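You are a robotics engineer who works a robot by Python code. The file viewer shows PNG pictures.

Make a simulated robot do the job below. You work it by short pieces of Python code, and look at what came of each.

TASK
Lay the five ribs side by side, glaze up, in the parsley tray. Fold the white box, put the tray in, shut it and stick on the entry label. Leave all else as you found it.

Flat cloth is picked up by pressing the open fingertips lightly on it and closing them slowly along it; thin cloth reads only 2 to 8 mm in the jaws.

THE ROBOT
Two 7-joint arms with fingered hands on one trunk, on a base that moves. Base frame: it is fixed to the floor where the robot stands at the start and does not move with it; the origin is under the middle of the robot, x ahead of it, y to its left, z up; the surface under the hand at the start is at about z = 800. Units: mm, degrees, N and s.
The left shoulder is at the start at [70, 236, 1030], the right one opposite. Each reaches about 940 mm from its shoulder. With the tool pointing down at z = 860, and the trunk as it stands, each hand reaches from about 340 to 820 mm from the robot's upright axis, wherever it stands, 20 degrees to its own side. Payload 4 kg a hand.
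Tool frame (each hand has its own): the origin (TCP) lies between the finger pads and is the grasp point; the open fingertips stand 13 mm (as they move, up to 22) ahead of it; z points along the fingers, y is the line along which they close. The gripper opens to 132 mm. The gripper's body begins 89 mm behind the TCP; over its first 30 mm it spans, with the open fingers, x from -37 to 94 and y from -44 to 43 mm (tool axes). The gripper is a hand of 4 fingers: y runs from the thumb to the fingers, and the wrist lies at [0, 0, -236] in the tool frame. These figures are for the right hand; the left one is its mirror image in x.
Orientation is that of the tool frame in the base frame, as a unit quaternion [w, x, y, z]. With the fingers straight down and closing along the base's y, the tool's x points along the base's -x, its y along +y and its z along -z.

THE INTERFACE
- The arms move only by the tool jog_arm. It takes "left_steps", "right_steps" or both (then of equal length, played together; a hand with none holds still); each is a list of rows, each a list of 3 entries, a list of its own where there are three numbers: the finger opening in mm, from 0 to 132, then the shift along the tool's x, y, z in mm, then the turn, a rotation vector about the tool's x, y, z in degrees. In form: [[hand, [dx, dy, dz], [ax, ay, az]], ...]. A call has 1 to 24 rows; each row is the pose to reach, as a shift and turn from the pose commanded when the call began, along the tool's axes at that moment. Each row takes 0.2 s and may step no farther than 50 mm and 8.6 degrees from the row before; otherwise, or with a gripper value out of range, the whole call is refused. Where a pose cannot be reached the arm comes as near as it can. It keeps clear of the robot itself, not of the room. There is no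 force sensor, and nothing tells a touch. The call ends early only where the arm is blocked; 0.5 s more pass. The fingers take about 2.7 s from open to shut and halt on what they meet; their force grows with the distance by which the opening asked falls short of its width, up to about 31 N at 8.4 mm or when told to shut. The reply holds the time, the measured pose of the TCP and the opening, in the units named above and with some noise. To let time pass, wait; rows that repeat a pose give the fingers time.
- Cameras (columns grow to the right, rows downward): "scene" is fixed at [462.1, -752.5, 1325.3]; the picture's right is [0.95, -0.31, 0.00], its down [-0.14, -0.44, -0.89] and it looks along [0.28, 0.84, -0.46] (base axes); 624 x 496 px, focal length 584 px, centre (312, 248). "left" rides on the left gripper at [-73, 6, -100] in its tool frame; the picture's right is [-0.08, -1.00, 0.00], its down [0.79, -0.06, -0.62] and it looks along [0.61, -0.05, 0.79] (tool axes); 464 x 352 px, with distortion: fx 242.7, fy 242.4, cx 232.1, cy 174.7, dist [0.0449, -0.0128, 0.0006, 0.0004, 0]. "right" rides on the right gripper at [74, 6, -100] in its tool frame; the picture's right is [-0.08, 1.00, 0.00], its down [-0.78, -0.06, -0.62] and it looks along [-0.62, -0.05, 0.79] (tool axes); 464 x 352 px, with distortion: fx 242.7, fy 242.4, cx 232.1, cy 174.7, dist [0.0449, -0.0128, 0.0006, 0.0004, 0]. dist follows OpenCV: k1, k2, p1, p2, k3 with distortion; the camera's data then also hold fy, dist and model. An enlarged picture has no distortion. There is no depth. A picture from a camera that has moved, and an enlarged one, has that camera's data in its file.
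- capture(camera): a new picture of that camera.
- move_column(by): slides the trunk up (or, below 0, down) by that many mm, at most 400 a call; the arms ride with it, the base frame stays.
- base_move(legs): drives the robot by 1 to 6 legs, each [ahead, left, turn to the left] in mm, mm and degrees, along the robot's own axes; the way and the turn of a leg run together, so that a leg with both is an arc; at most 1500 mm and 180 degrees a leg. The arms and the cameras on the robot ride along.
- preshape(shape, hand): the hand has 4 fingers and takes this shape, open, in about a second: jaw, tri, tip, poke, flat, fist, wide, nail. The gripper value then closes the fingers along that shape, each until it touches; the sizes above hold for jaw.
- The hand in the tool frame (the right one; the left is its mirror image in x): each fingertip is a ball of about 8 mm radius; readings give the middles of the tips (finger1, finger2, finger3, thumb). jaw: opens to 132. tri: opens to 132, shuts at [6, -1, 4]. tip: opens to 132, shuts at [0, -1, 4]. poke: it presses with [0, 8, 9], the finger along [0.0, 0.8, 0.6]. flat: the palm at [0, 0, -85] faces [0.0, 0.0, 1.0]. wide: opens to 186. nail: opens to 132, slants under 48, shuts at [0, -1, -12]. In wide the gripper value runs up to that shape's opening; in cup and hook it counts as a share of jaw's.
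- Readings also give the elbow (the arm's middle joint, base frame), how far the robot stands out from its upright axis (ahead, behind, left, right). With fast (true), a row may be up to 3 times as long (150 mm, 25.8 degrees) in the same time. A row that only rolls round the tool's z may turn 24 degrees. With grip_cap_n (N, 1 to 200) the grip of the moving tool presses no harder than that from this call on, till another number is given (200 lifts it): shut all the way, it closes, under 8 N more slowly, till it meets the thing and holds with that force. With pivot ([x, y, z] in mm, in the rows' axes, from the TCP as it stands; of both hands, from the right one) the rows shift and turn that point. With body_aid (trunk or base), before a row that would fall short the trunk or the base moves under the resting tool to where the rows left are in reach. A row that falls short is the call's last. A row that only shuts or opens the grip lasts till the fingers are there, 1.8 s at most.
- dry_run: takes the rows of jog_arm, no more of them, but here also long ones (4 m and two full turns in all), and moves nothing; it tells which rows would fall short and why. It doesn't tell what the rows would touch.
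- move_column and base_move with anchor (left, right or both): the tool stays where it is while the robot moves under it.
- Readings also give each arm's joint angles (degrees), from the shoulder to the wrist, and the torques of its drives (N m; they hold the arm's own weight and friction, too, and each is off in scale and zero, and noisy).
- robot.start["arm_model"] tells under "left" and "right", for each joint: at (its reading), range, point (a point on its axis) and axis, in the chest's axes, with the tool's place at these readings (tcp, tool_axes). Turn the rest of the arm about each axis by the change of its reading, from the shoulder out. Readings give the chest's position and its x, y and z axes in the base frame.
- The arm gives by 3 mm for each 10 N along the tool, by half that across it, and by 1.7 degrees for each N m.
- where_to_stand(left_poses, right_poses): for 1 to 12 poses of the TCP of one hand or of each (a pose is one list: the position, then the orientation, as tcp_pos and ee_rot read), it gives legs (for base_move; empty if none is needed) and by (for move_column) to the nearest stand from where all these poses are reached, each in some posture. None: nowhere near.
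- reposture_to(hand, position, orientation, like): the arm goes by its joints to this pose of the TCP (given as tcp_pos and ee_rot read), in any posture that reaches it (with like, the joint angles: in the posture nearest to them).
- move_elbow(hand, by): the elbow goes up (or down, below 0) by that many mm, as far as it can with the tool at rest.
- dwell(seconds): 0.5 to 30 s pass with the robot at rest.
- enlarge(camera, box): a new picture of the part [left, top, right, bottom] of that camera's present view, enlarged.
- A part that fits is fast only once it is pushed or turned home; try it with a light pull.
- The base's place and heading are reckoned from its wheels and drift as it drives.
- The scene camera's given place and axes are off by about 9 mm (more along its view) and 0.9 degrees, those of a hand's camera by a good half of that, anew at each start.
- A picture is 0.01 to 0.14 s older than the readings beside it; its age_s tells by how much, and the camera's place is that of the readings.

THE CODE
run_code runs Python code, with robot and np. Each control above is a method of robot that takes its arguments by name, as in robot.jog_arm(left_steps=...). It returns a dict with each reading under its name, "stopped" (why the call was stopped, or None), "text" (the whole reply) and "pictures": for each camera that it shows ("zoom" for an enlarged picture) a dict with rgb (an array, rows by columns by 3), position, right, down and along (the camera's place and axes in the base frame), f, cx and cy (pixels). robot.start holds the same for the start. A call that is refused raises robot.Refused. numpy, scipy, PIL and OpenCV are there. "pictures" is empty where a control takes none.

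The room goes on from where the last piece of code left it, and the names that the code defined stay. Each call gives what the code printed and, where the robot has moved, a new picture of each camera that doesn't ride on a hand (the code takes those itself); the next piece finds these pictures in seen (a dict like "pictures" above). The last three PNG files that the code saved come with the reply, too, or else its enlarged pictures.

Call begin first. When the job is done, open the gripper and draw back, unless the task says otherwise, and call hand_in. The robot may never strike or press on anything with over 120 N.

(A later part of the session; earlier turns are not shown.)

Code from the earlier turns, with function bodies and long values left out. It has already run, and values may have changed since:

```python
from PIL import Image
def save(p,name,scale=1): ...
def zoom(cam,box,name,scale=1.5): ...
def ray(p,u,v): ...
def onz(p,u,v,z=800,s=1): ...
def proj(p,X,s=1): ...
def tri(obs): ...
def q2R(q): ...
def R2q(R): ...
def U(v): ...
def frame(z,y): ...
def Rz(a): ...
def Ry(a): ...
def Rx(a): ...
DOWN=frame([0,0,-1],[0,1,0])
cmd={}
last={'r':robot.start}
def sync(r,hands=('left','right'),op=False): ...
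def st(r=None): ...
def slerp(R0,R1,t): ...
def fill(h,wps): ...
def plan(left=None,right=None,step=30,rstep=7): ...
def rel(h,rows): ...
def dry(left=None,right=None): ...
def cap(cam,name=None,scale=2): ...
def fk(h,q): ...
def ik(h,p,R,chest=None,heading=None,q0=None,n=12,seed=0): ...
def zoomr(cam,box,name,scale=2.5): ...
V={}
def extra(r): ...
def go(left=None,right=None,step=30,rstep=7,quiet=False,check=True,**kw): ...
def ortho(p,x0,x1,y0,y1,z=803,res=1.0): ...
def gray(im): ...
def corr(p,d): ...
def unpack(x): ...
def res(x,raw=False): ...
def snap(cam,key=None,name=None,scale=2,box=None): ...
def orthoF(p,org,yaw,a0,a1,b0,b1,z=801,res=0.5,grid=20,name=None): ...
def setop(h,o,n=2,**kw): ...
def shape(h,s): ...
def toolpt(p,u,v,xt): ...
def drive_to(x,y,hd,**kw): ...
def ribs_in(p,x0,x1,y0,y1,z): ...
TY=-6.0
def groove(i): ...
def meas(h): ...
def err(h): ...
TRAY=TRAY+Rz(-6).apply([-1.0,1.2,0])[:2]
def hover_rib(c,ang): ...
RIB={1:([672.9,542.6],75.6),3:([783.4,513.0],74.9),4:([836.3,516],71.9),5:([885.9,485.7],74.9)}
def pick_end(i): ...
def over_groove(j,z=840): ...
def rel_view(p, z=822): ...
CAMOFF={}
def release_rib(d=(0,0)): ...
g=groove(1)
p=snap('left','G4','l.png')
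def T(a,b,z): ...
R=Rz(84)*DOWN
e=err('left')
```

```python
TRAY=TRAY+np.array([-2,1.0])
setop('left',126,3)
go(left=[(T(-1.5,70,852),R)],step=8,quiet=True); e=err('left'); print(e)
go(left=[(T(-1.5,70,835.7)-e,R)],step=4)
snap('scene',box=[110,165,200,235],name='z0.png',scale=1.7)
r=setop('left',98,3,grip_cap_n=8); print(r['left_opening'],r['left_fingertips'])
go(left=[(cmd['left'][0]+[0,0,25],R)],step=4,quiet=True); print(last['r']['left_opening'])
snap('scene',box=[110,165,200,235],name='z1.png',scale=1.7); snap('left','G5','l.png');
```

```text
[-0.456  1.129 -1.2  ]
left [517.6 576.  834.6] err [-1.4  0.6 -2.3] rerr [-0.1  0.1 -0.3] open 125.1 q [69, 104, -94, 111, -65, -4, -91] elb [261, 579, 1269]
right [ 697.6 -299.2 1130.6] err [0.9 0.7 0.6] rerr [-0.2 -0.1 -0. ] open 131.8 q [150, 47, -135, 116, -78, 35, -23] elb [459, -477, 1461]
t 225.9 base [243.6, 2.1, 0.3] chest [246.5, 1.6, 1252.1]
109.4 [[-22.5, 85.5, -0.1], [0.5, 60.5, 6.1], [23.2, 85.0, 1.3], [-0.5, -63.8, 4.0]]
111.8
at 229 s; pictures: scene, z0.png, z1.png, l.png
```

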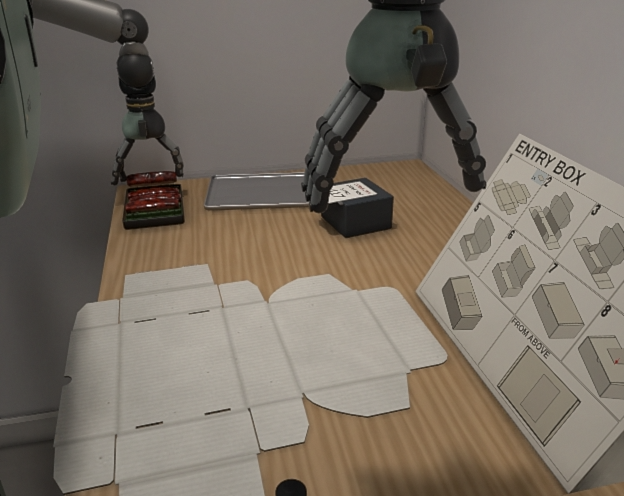

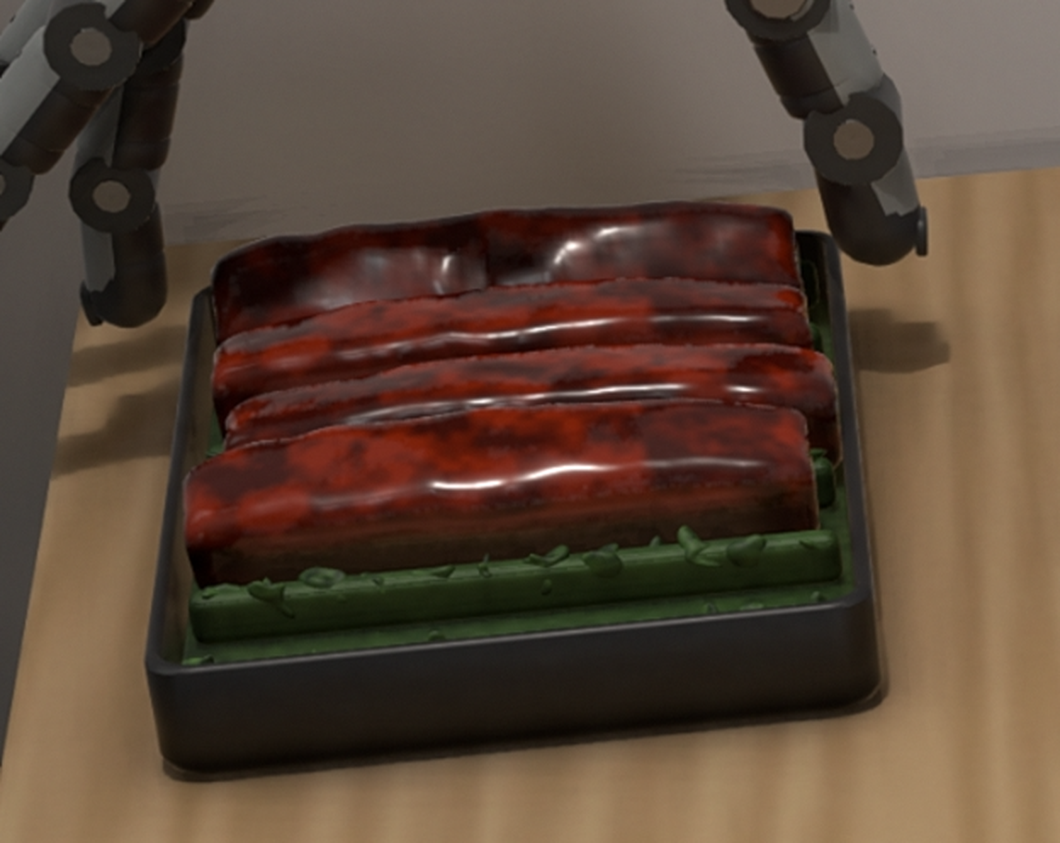

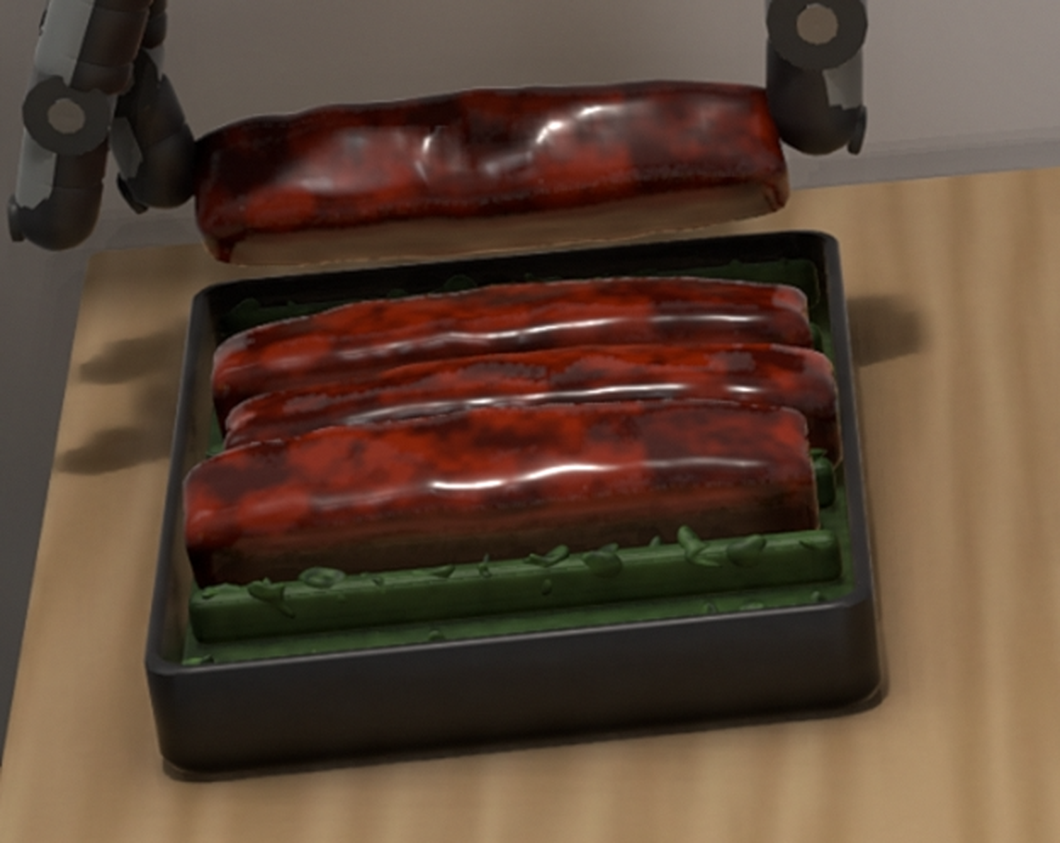

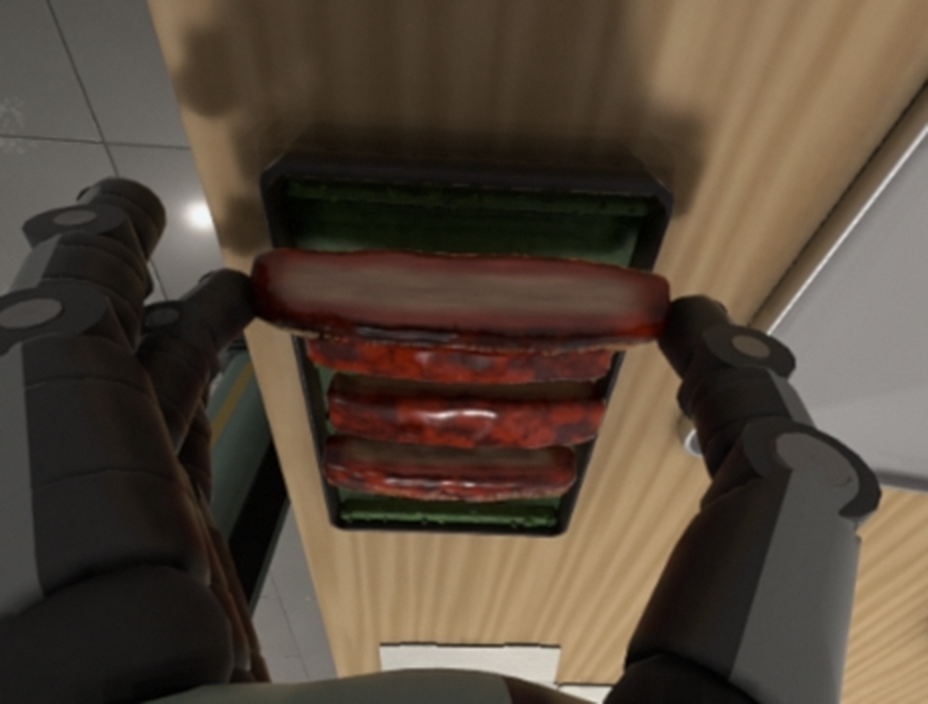

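```python
go(left=[(cmd['left'][0]+[0,0,15],None),([640,540,875],Rz(130)*DOWN),([740,530,870],Rz(165)*DOWN)],step=22,rstep=7,quiet=True)
Rt=Rz(-15)*Ry(-32)*Rz(180)*DOWN; print(Rt.apply([0,0,1]),Rt.apply(CAMOFF['left']))
go(left=[([750,530,845],Rt)],step=10,rstep=5,quiet=True); e=err('left')
go(left=[(np.array([750,530,824])-e,Rt)],step=5)
snap('scene',box=[205,150,305,230],name='z0.png',scale=1.7)
```

```text
[ 0.512 -0.137 -0.848] [-116.023   28.219   49.182]
left [751.  530.9 826.8] err [0.7 0.5 1.1] rerr [ 0.2 -0.1  0. ] open 111.2 q [54, 90, -84, 98, -28, 0, -9] elb [342, 583, 1235]
right [ 696.5 -299.7 1131.4] err [-0.2  0.2  1.4] rerr [-0.2 -0.1 -0. ] open 131.8 q [151, 47, -135, 116, -78, 35, -23] elb [459, -475, 1461]
t 235.5 base [243.6, 2.1, 0.3] chest [246.5, 1.3, 1252.4]
at 236 s; pictures: scene, z0.png
```

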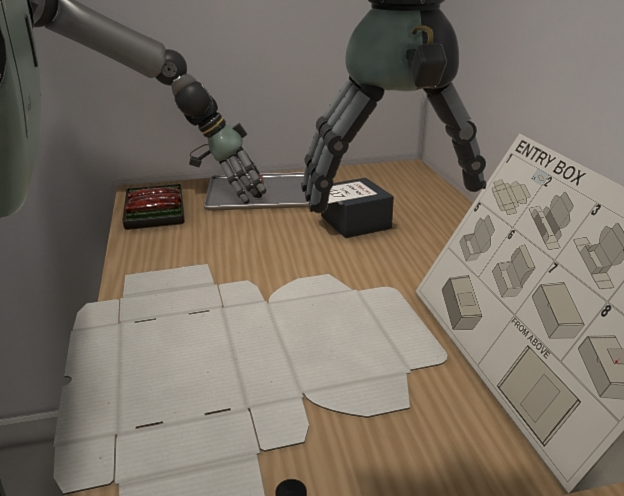

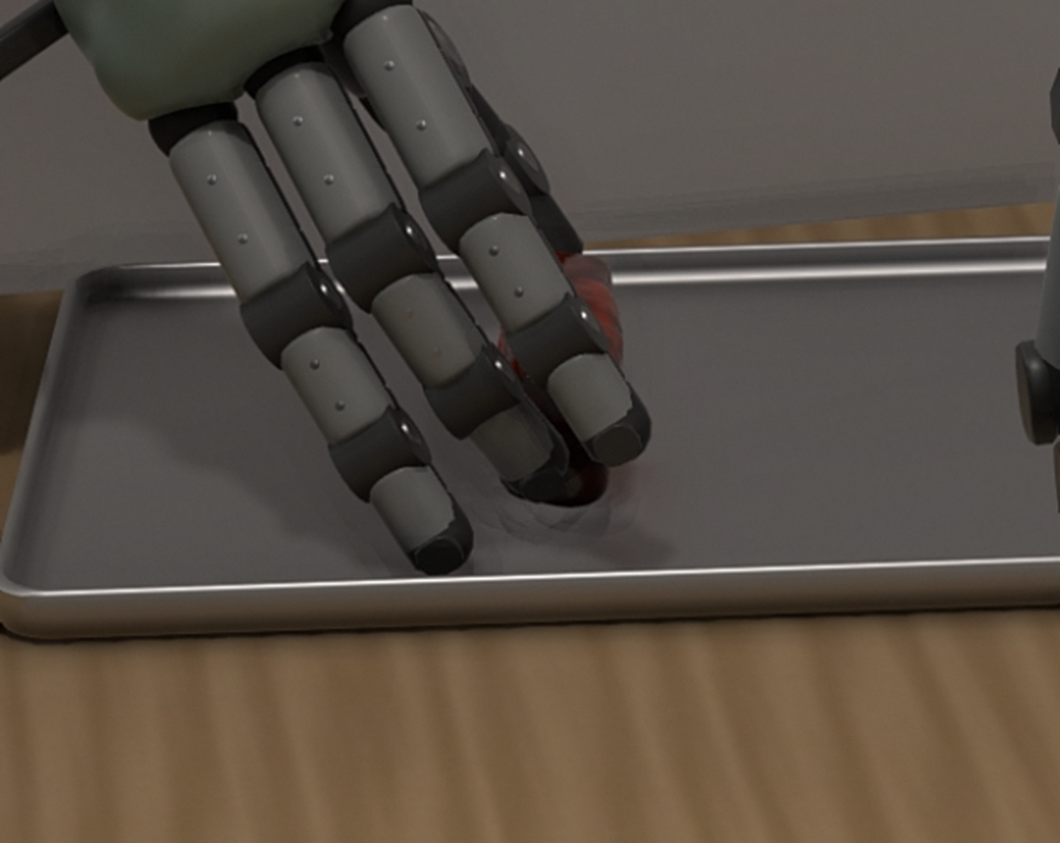

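```python
Rt=Rz(-15)*Ry(-22)*Rz(180)*DOWN
go(left=[(cmd['left'][0]+[1,5,-0.5],Rt)],step=3,rstep=3,quiet=True)
setop('left',118,3)
go(left=[(cmd['left'][0]+[0,0,40],None,126)],step=10,quiet=True)
snap('scene',box=[205,150,305,230],name='z0.png',scale=1.7)
def survey(i,c,ang):
    go(left=[([c[0],c[1],885],Rz(ang)*DOWN,126)],step=30,rstep=8.5,quiet=True)
    p=snap('left','H%d'%i,'l.png'); x=ribs_in(p,c[0]-35,c[0]+35,c[1]-70,c[1]+70,819); print(x)
    a=np.radians(x[0][1]); RIB[i]=(x[0][0]+0.7*np.array([np.cos(a),np.sin(a)]),x[0][1])
survey(3,[754,534],75)
```

```text
[(array([754., 534.]), 75.2, 113.6, 27.5)]
at 242 s; pictures: scene, z0.png, l.png
```

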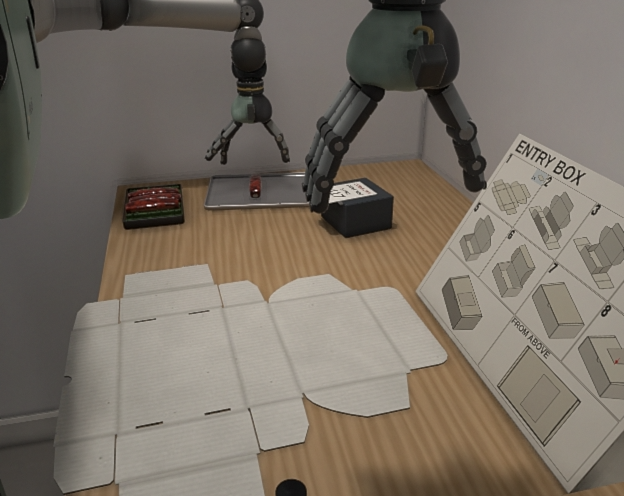

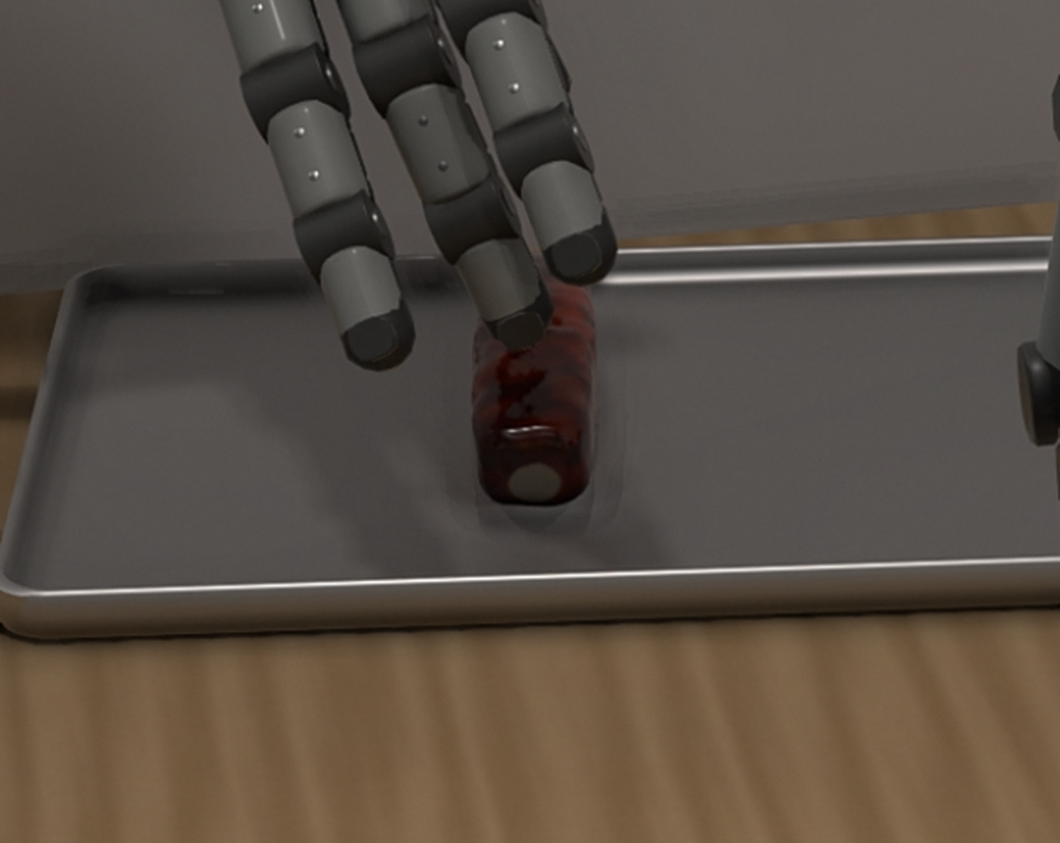

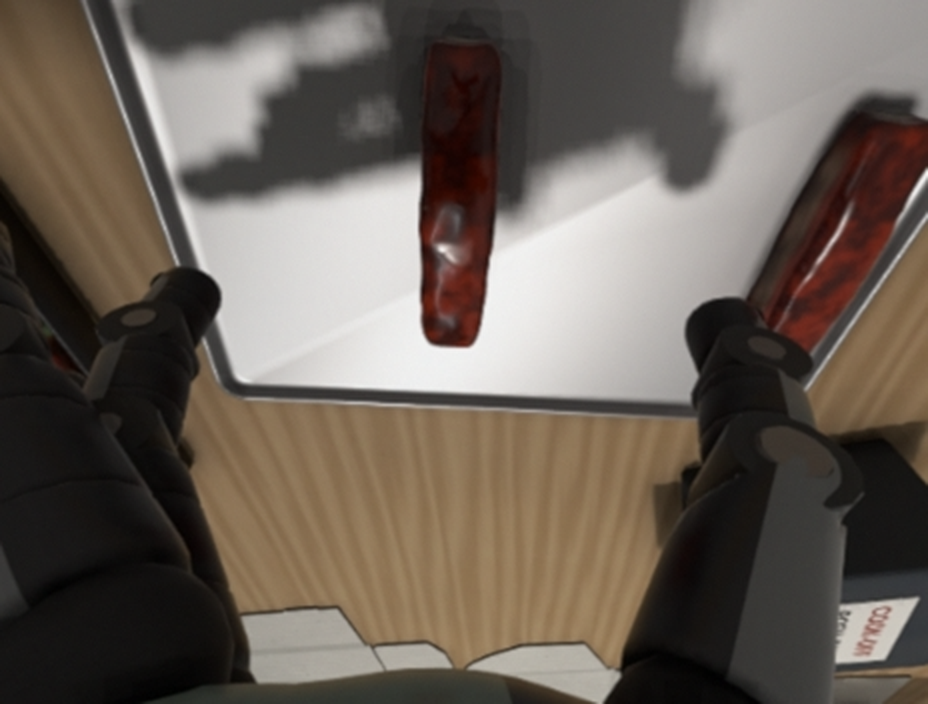

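```python
R=Rz(84)*DOWN
go(left=[([620,500,875],R),(T(-2,-32,865),R,126)],quiet=True)
go(left=[(T(-2,-32,850),R)],step=8,quiet=True); e=err('left'); print(e)
p=snap('left','G6'); rel_view(p,826)
go(left=[(T(-2,-32,835.3)-e,R)],step=4)
snap('scene',box=[110,165,200,235],name='z0.png',scale=1.7);
```

```text
[ 0.103 -0.282 -1.2  ]
left [504.9 474.6 834.1] err [-2.4 -0.9 -2.4] rerr [ 0.1  0.1 -0.2] open 126.7 q [74, 103, -98, 128, -68, -12, -74] elb [266, 581, 1256]
right [ 697.6 -299.1 1131.4] err [0.9 0.8 1.4] rerr [-0.2 -0.1 -0. ] open 131.8 q [151, 47, -135, 116, -78, 36, -23] elb [458, -473, 1458]
t 246.8 base [243.6, 2.1, 0.3] chest [247.2, 0.3, 1249.3]
at 247 s; pictures: scene, o1.png, z0.png
```

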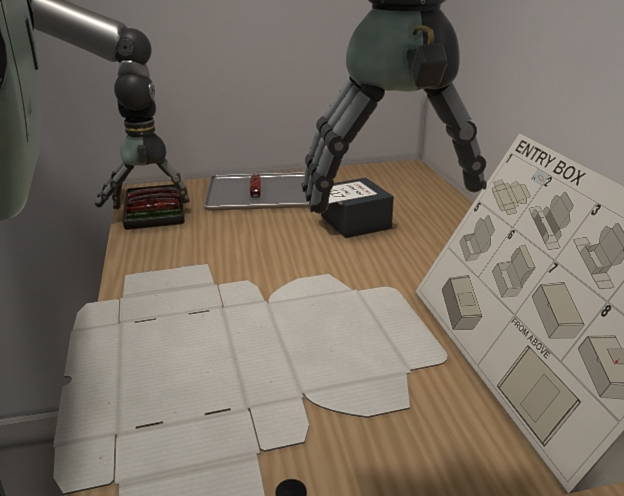

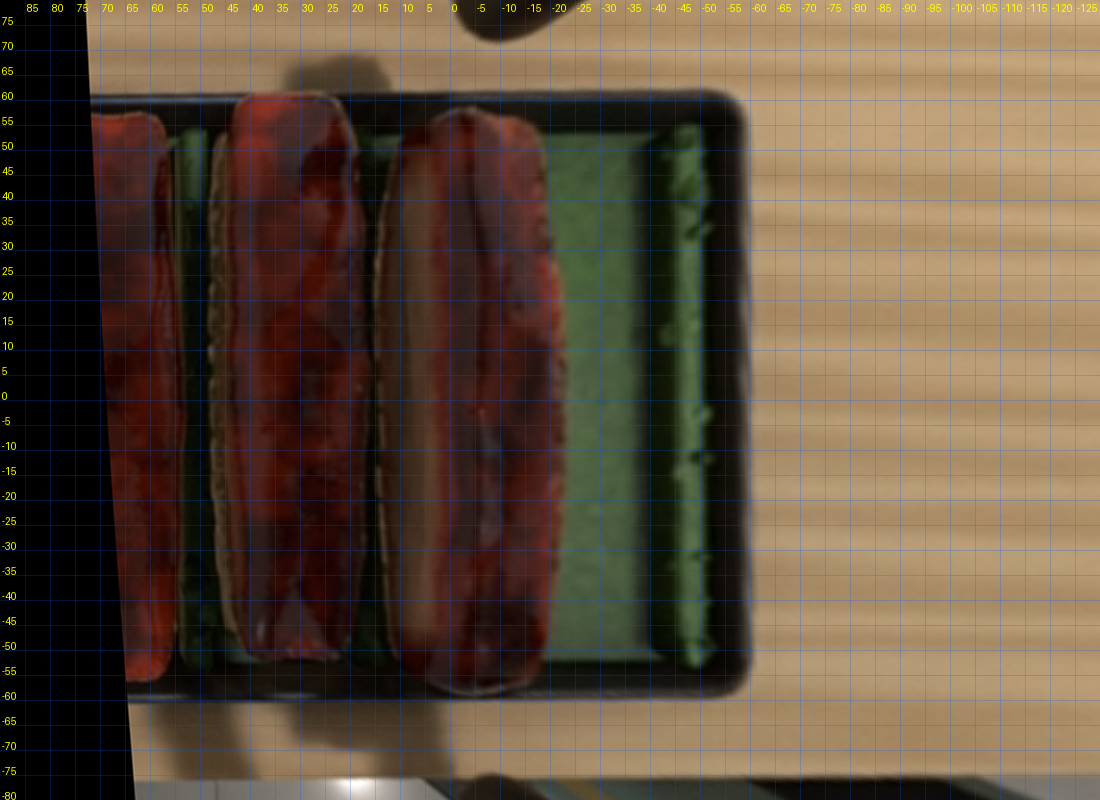

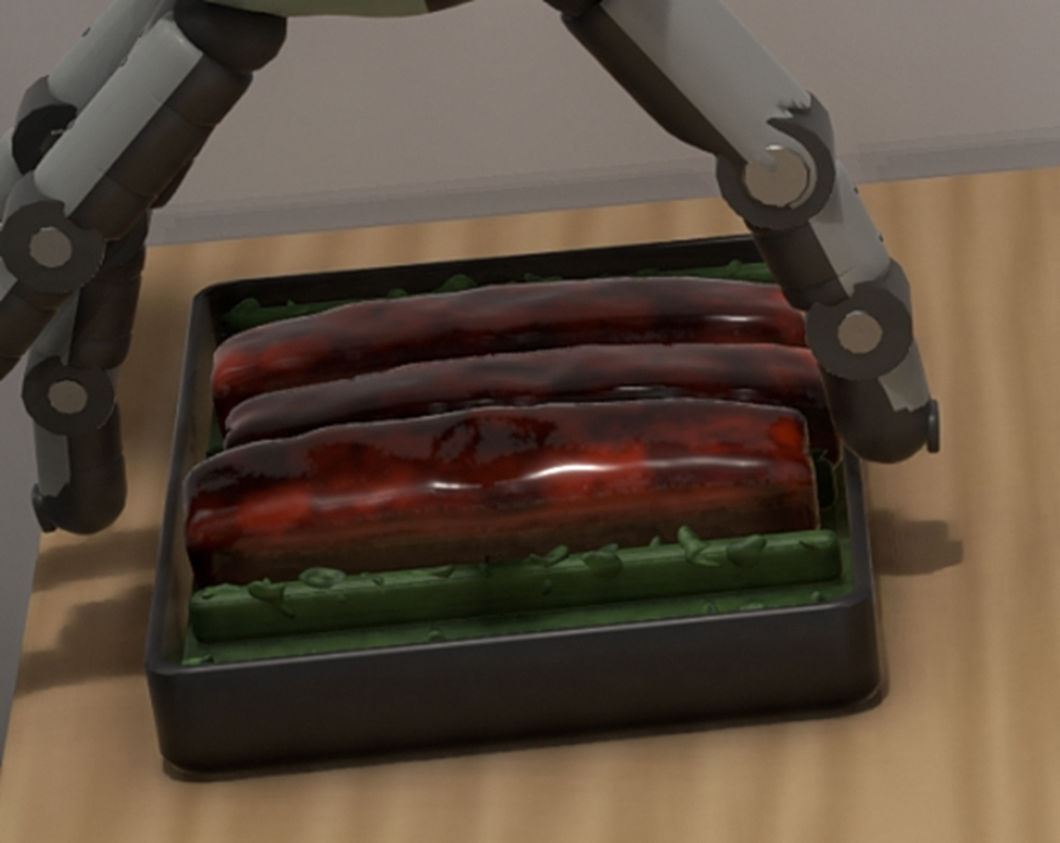

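```python
go(left=[(cmd['left'][0]+[2,0,0.5],R)],step=4,quiet=True)
r=setop('left',98,3,grip_cap_n=6); print(r['left_opening'],r['left_fingertips'])
c0=cmd['left'][0].copy(); Rr=Rz(TY)*Rx(-12)*Rz(-TY)*R; print(Rr.apply([0,0,1]))
tipc=c0+R.apply([0,0,5]); db=Rz(TY).apply([0,1,0])
go(left=[(c0+[0,0,3],R),(tipc+[0,0,3]+db*1.0-Rr.apply([0,0,5]),Rr)],step=2,rstep=3)
snap('scene',box=[110,165,200,235],name='z0.png',scale=1.7)
go(left=[(tipc+[0,0,-0.5]+db*1.0-Rr.apply([0,0,5]),Rr)],step=2)
setop('left',120,3)
go(left=[(cmd['left'][0]+[0,0,30],R,126)],step=10,quiet=True)
snap('scene',box=[110,165,200,235],name='z1.png',scale=1.7); p=snap('left','G7'); rel_view(p,826);
```

```text
109.9 [[-23.5, 85.9, 0.2], [-0.3, 61.0, 6.5], [22.9, 85.4, 1.1], [0.1, -64.6, 3.8]]
[-0.022 -0.207 -0.978]
left [509.1 477.5 837.9] err [-0.4  0.  -2. ] rerr [ 0.   0.1 -0.2] open 112.8 q [74, 104, -98, 120, -66, 4, -83] elb [258, 582, 1258]
right [ 697.3 -298.8 1131.5] err [0.6 1.1 1.5] rerr [-0.2 -0.1 -0. ] open 131.8 q [151, 47, -135, 116, -78, 36, -23] elb [458, -473, 1458]
t 250.5 base [243.6, 2.1, 0.3] chest [247.0, 0.6, 1249.3]
left [508.3 477.9 835.7] err [-1.2  0.4 -0.7] rerr [ 0.1 -0.  -0.2] open 112.8 q [73, 104, -98, 120, -65, 3, -83] elb [262, 583, 1261]
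right [ 697.5 -298.9 1131.5] err [0.8 1.  1.5] rerr [-0.2 -0.1 -0. ] open 131.8 q [151, 47, -135, 116, -78, 36, -23] elb [458, -473, 1458]
t 251.2 base [243.6, 2.1, 0.3] chest [247.1, 0.5, 1249.3]
at 254 s; pictures: scene, z0.png, z1.png, o1.png
```

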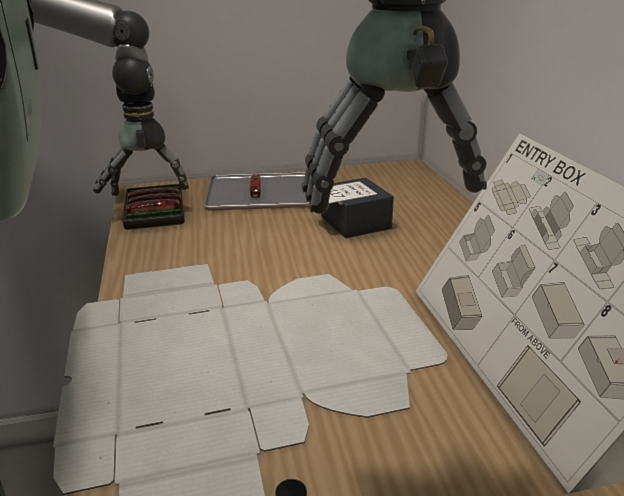

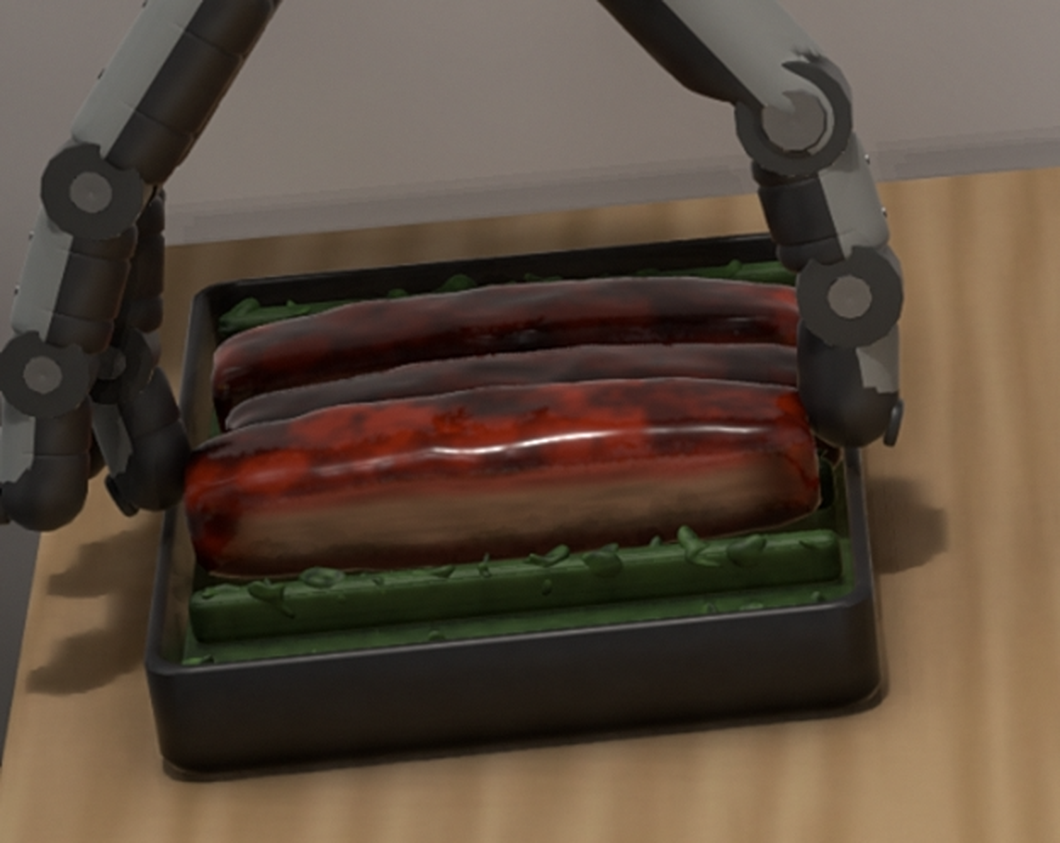

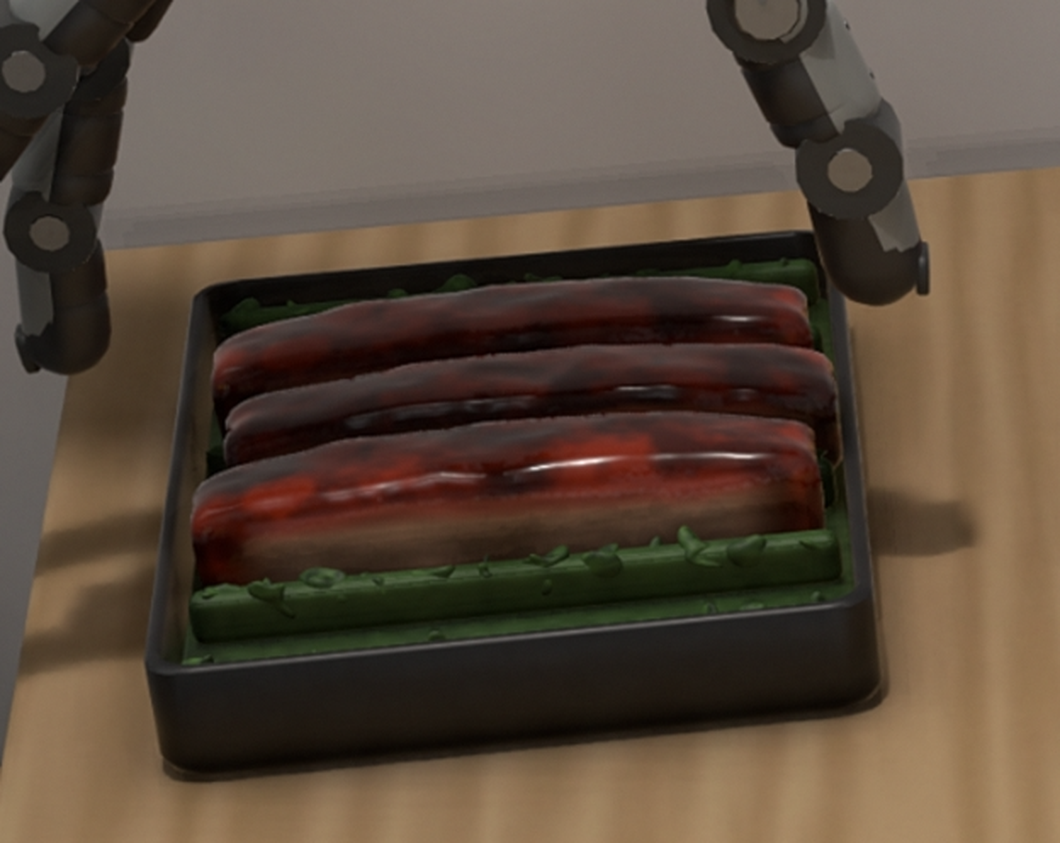

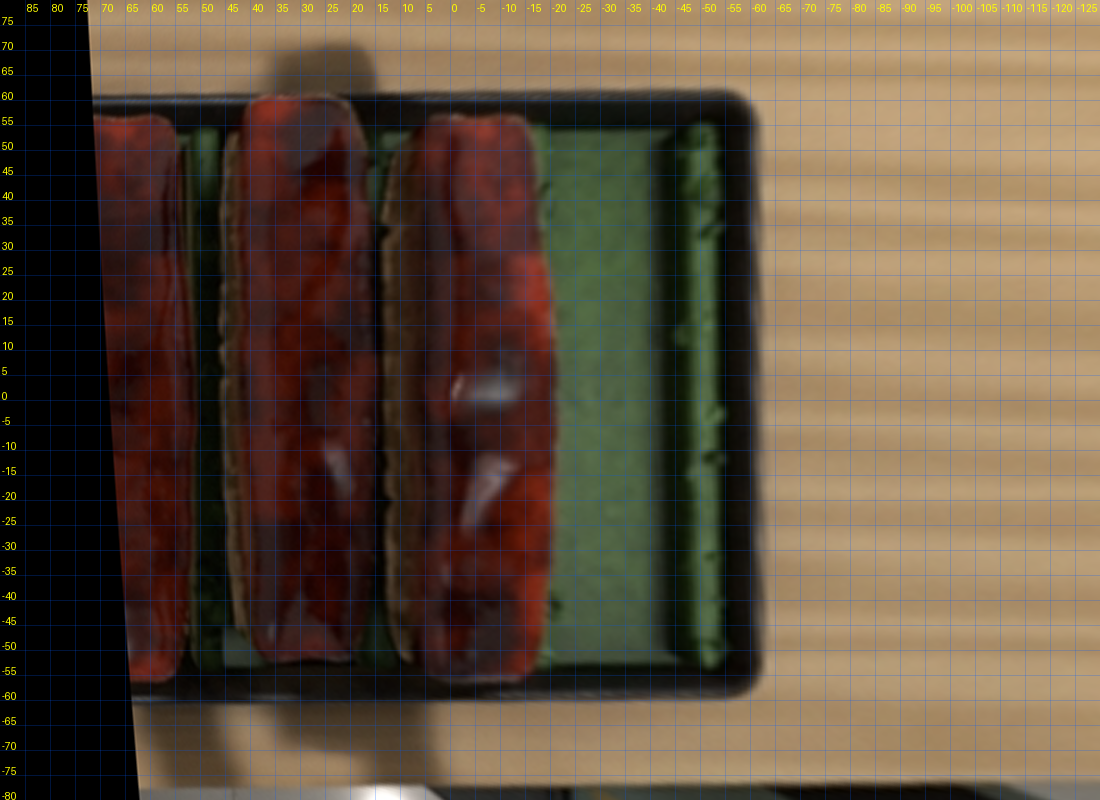

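```python
def pick_end(i,z=821.5):
    c,ang=RIB[i]; R=Rz(90+ang)*DOWN; c=np.array(c)+R.apply([0,1.0,0])[:2]
    go(left=[([c[0],c[1],870],R,126)],step=30,rstep=8.5,quiet=True)
    go(left=[([c[0],c[1],840],R)],step=12,quiet=True); e=err('left')
    go(left=[(np.r_[c,z]-e,R)],step=8,quiet=True); print('at',meas('left')[0]-np.r_[c,z])
    r=setop('left',98,3,grip_cap_n=8); print(r['left_opening'],r['left_fingertips'])
    go(left=[(cmd['left'][0]+[0,0,46],R)],step=8,quiet=True); print(last['r']['left_opening'],last['r']['left_fingertips'])
go(left=[([620,520,875],Rz(120)*DOWN)],rstep=8.5,quiet=True)
pick_end(3); over_groove(2,843); rel_view(V['G2']);
```

```text
at [-0.123 -2.51   0.3  ]
108.9 [[-22.7, 83.7, 1.0], [0.8, 60.8, 6.9], [23.1, 87.2, 0.3], [0.3, -64.1, 4.0]]
112.8 [[-22.7, 77.2, 3.6], [0.8, 60.8, 6.9], [23.9, 80.6, 3.2], [0.3, -64.1, 4.0]]
at [-0.107 -1.187 -1.   ] [[-22.7, 77.2, 3.6], [0.8, 60.8, 6.9], [23.9, 80.6, 3.2], [0.3, -64.1, 4.0]]
at 267 s; pictures: scene, l.png, z1.png, o1.png
```

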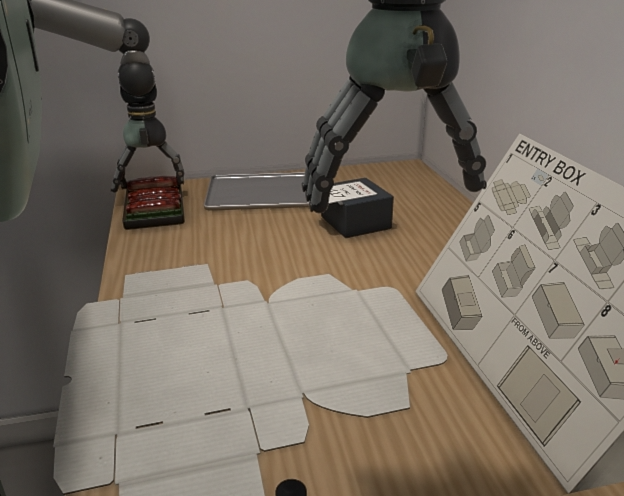

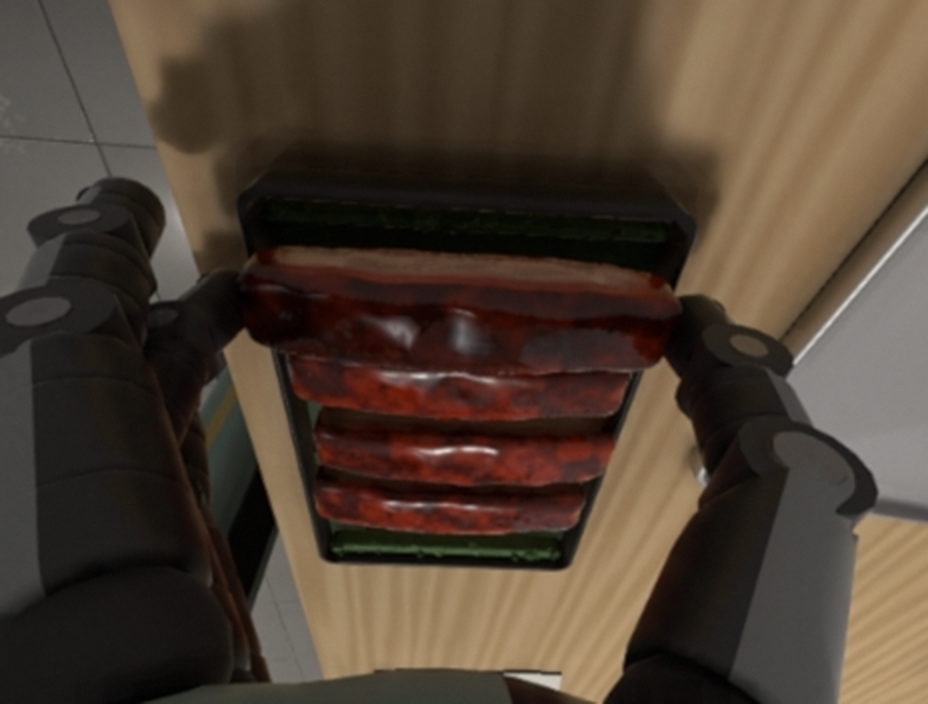

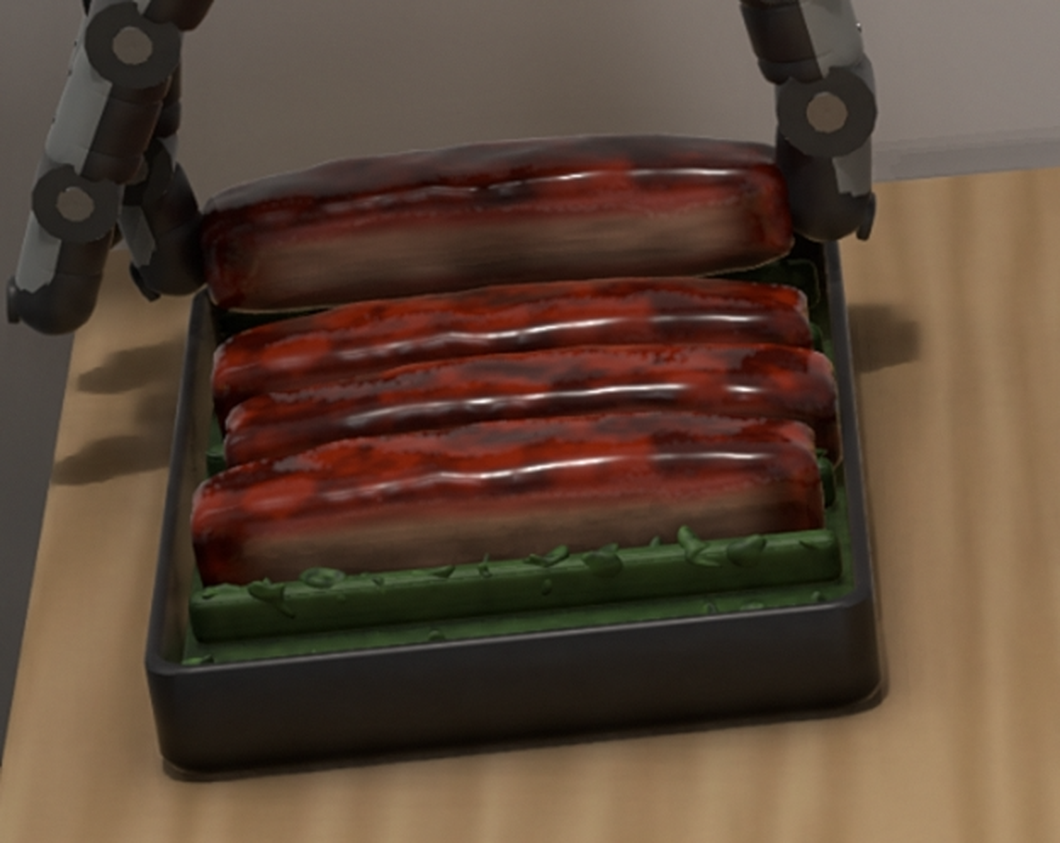

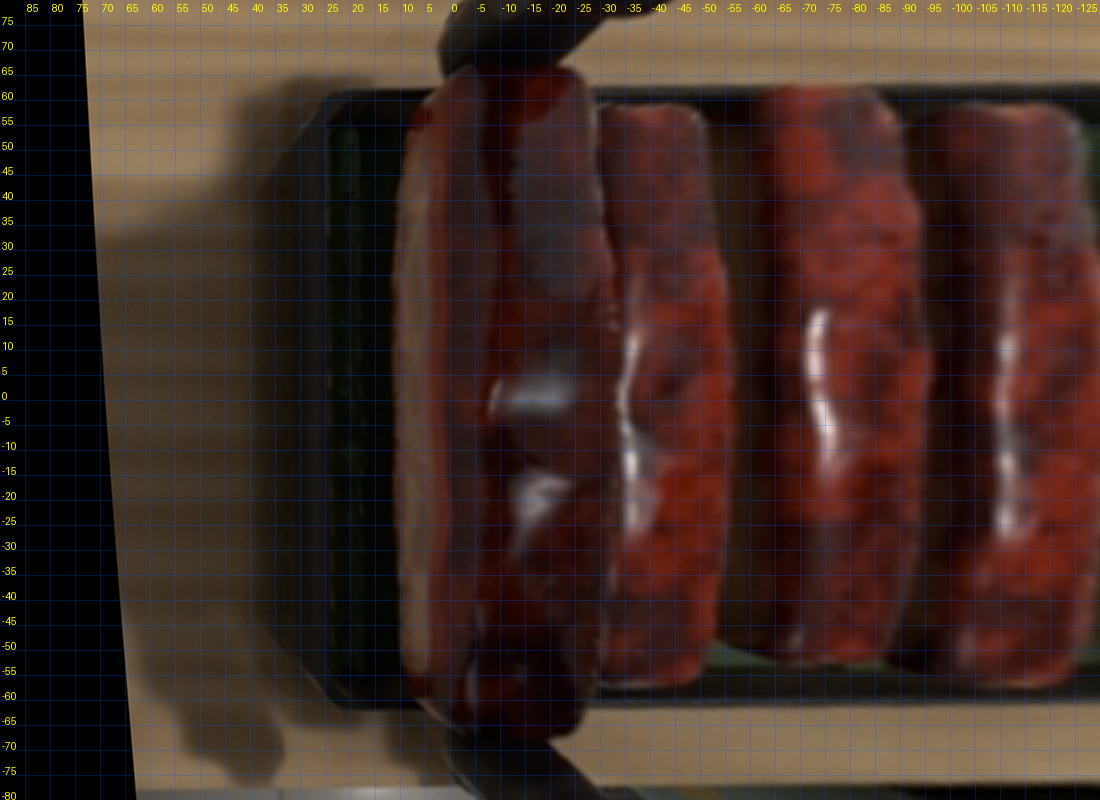

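```python
go(left=[(cmd['left'][0]+[0.5,0,-2.5],None)],step=2.5,quiet=True)
release_rib((0,0)); rel_view(V['G3'],826);
```

```text
at 272 s; pictures: scene, l.png, z1.png, o1.png
```

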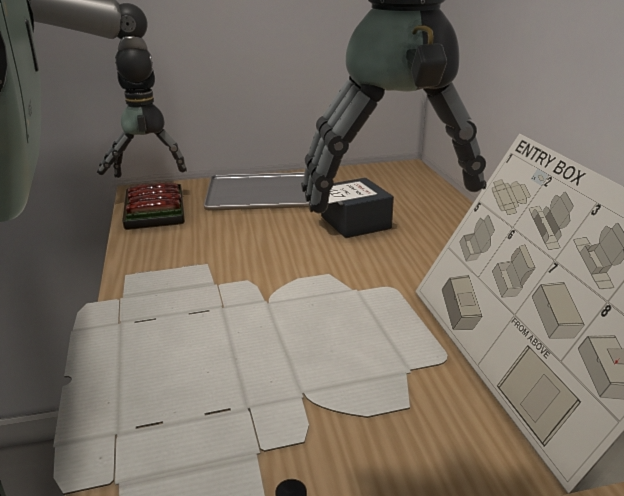

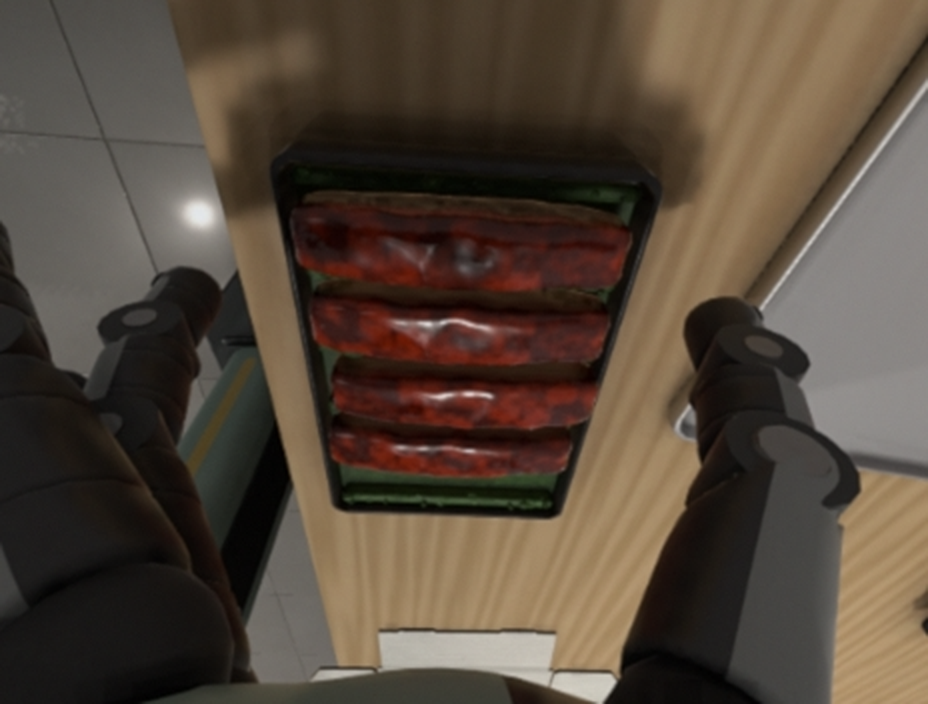

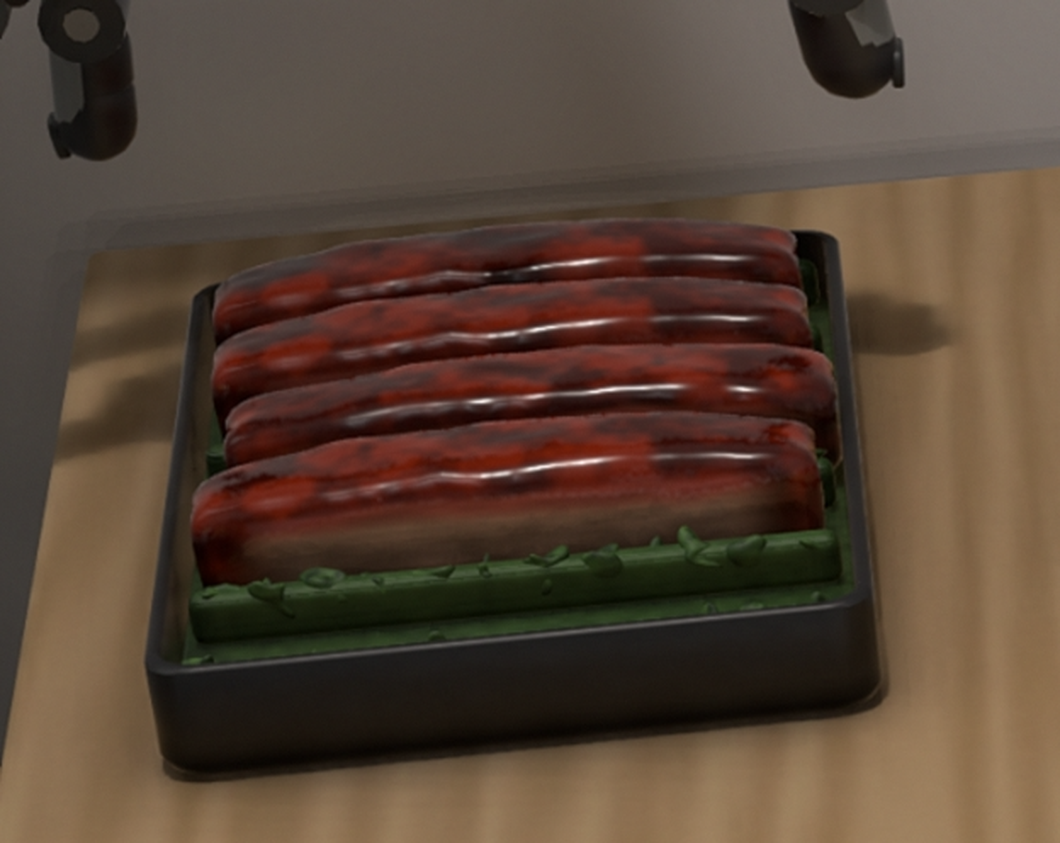

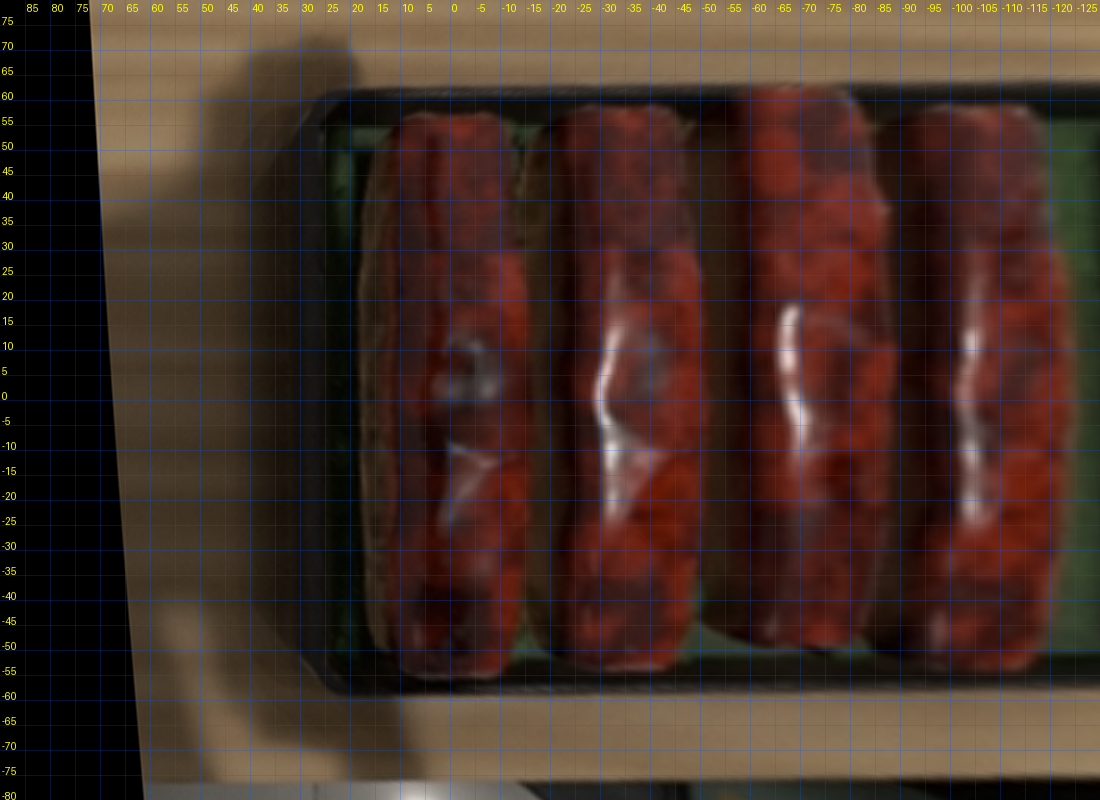

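```python
go(left=[([620,540,878],Rz(120)*DOWN),([800,510,880],Rz(165)*DOWN)],rstep=8.5,quiet=True)
pick_end(5); over_groove(-2,843); rel_view(V['G2']);
```

```text
at [ 0.561  0.365 -1.9  ]
109.2 [[-22.5, 85.2, -0.6], [-0.2, 61.2, 6.3], [22.5, 84.3, 0.1], [0.0, -64.1, 3.9]]
112.8 [[-22.9, 77.3, 4.5], [-0.2, 61.2, 6.3], [23.3, 77.9, 4.0], [0.0, -64.1, 3.9]]
at [-0.072  1.067 -1.   ] [[-22.9, 77.3, 4.5], [-0.2, 61.2, 6.3], [23.3, 77.9, 4.0], [0.0, -64.1, 3.9]]
at 288 s; pictures: scene, l.png, z1.png, o1.png
```

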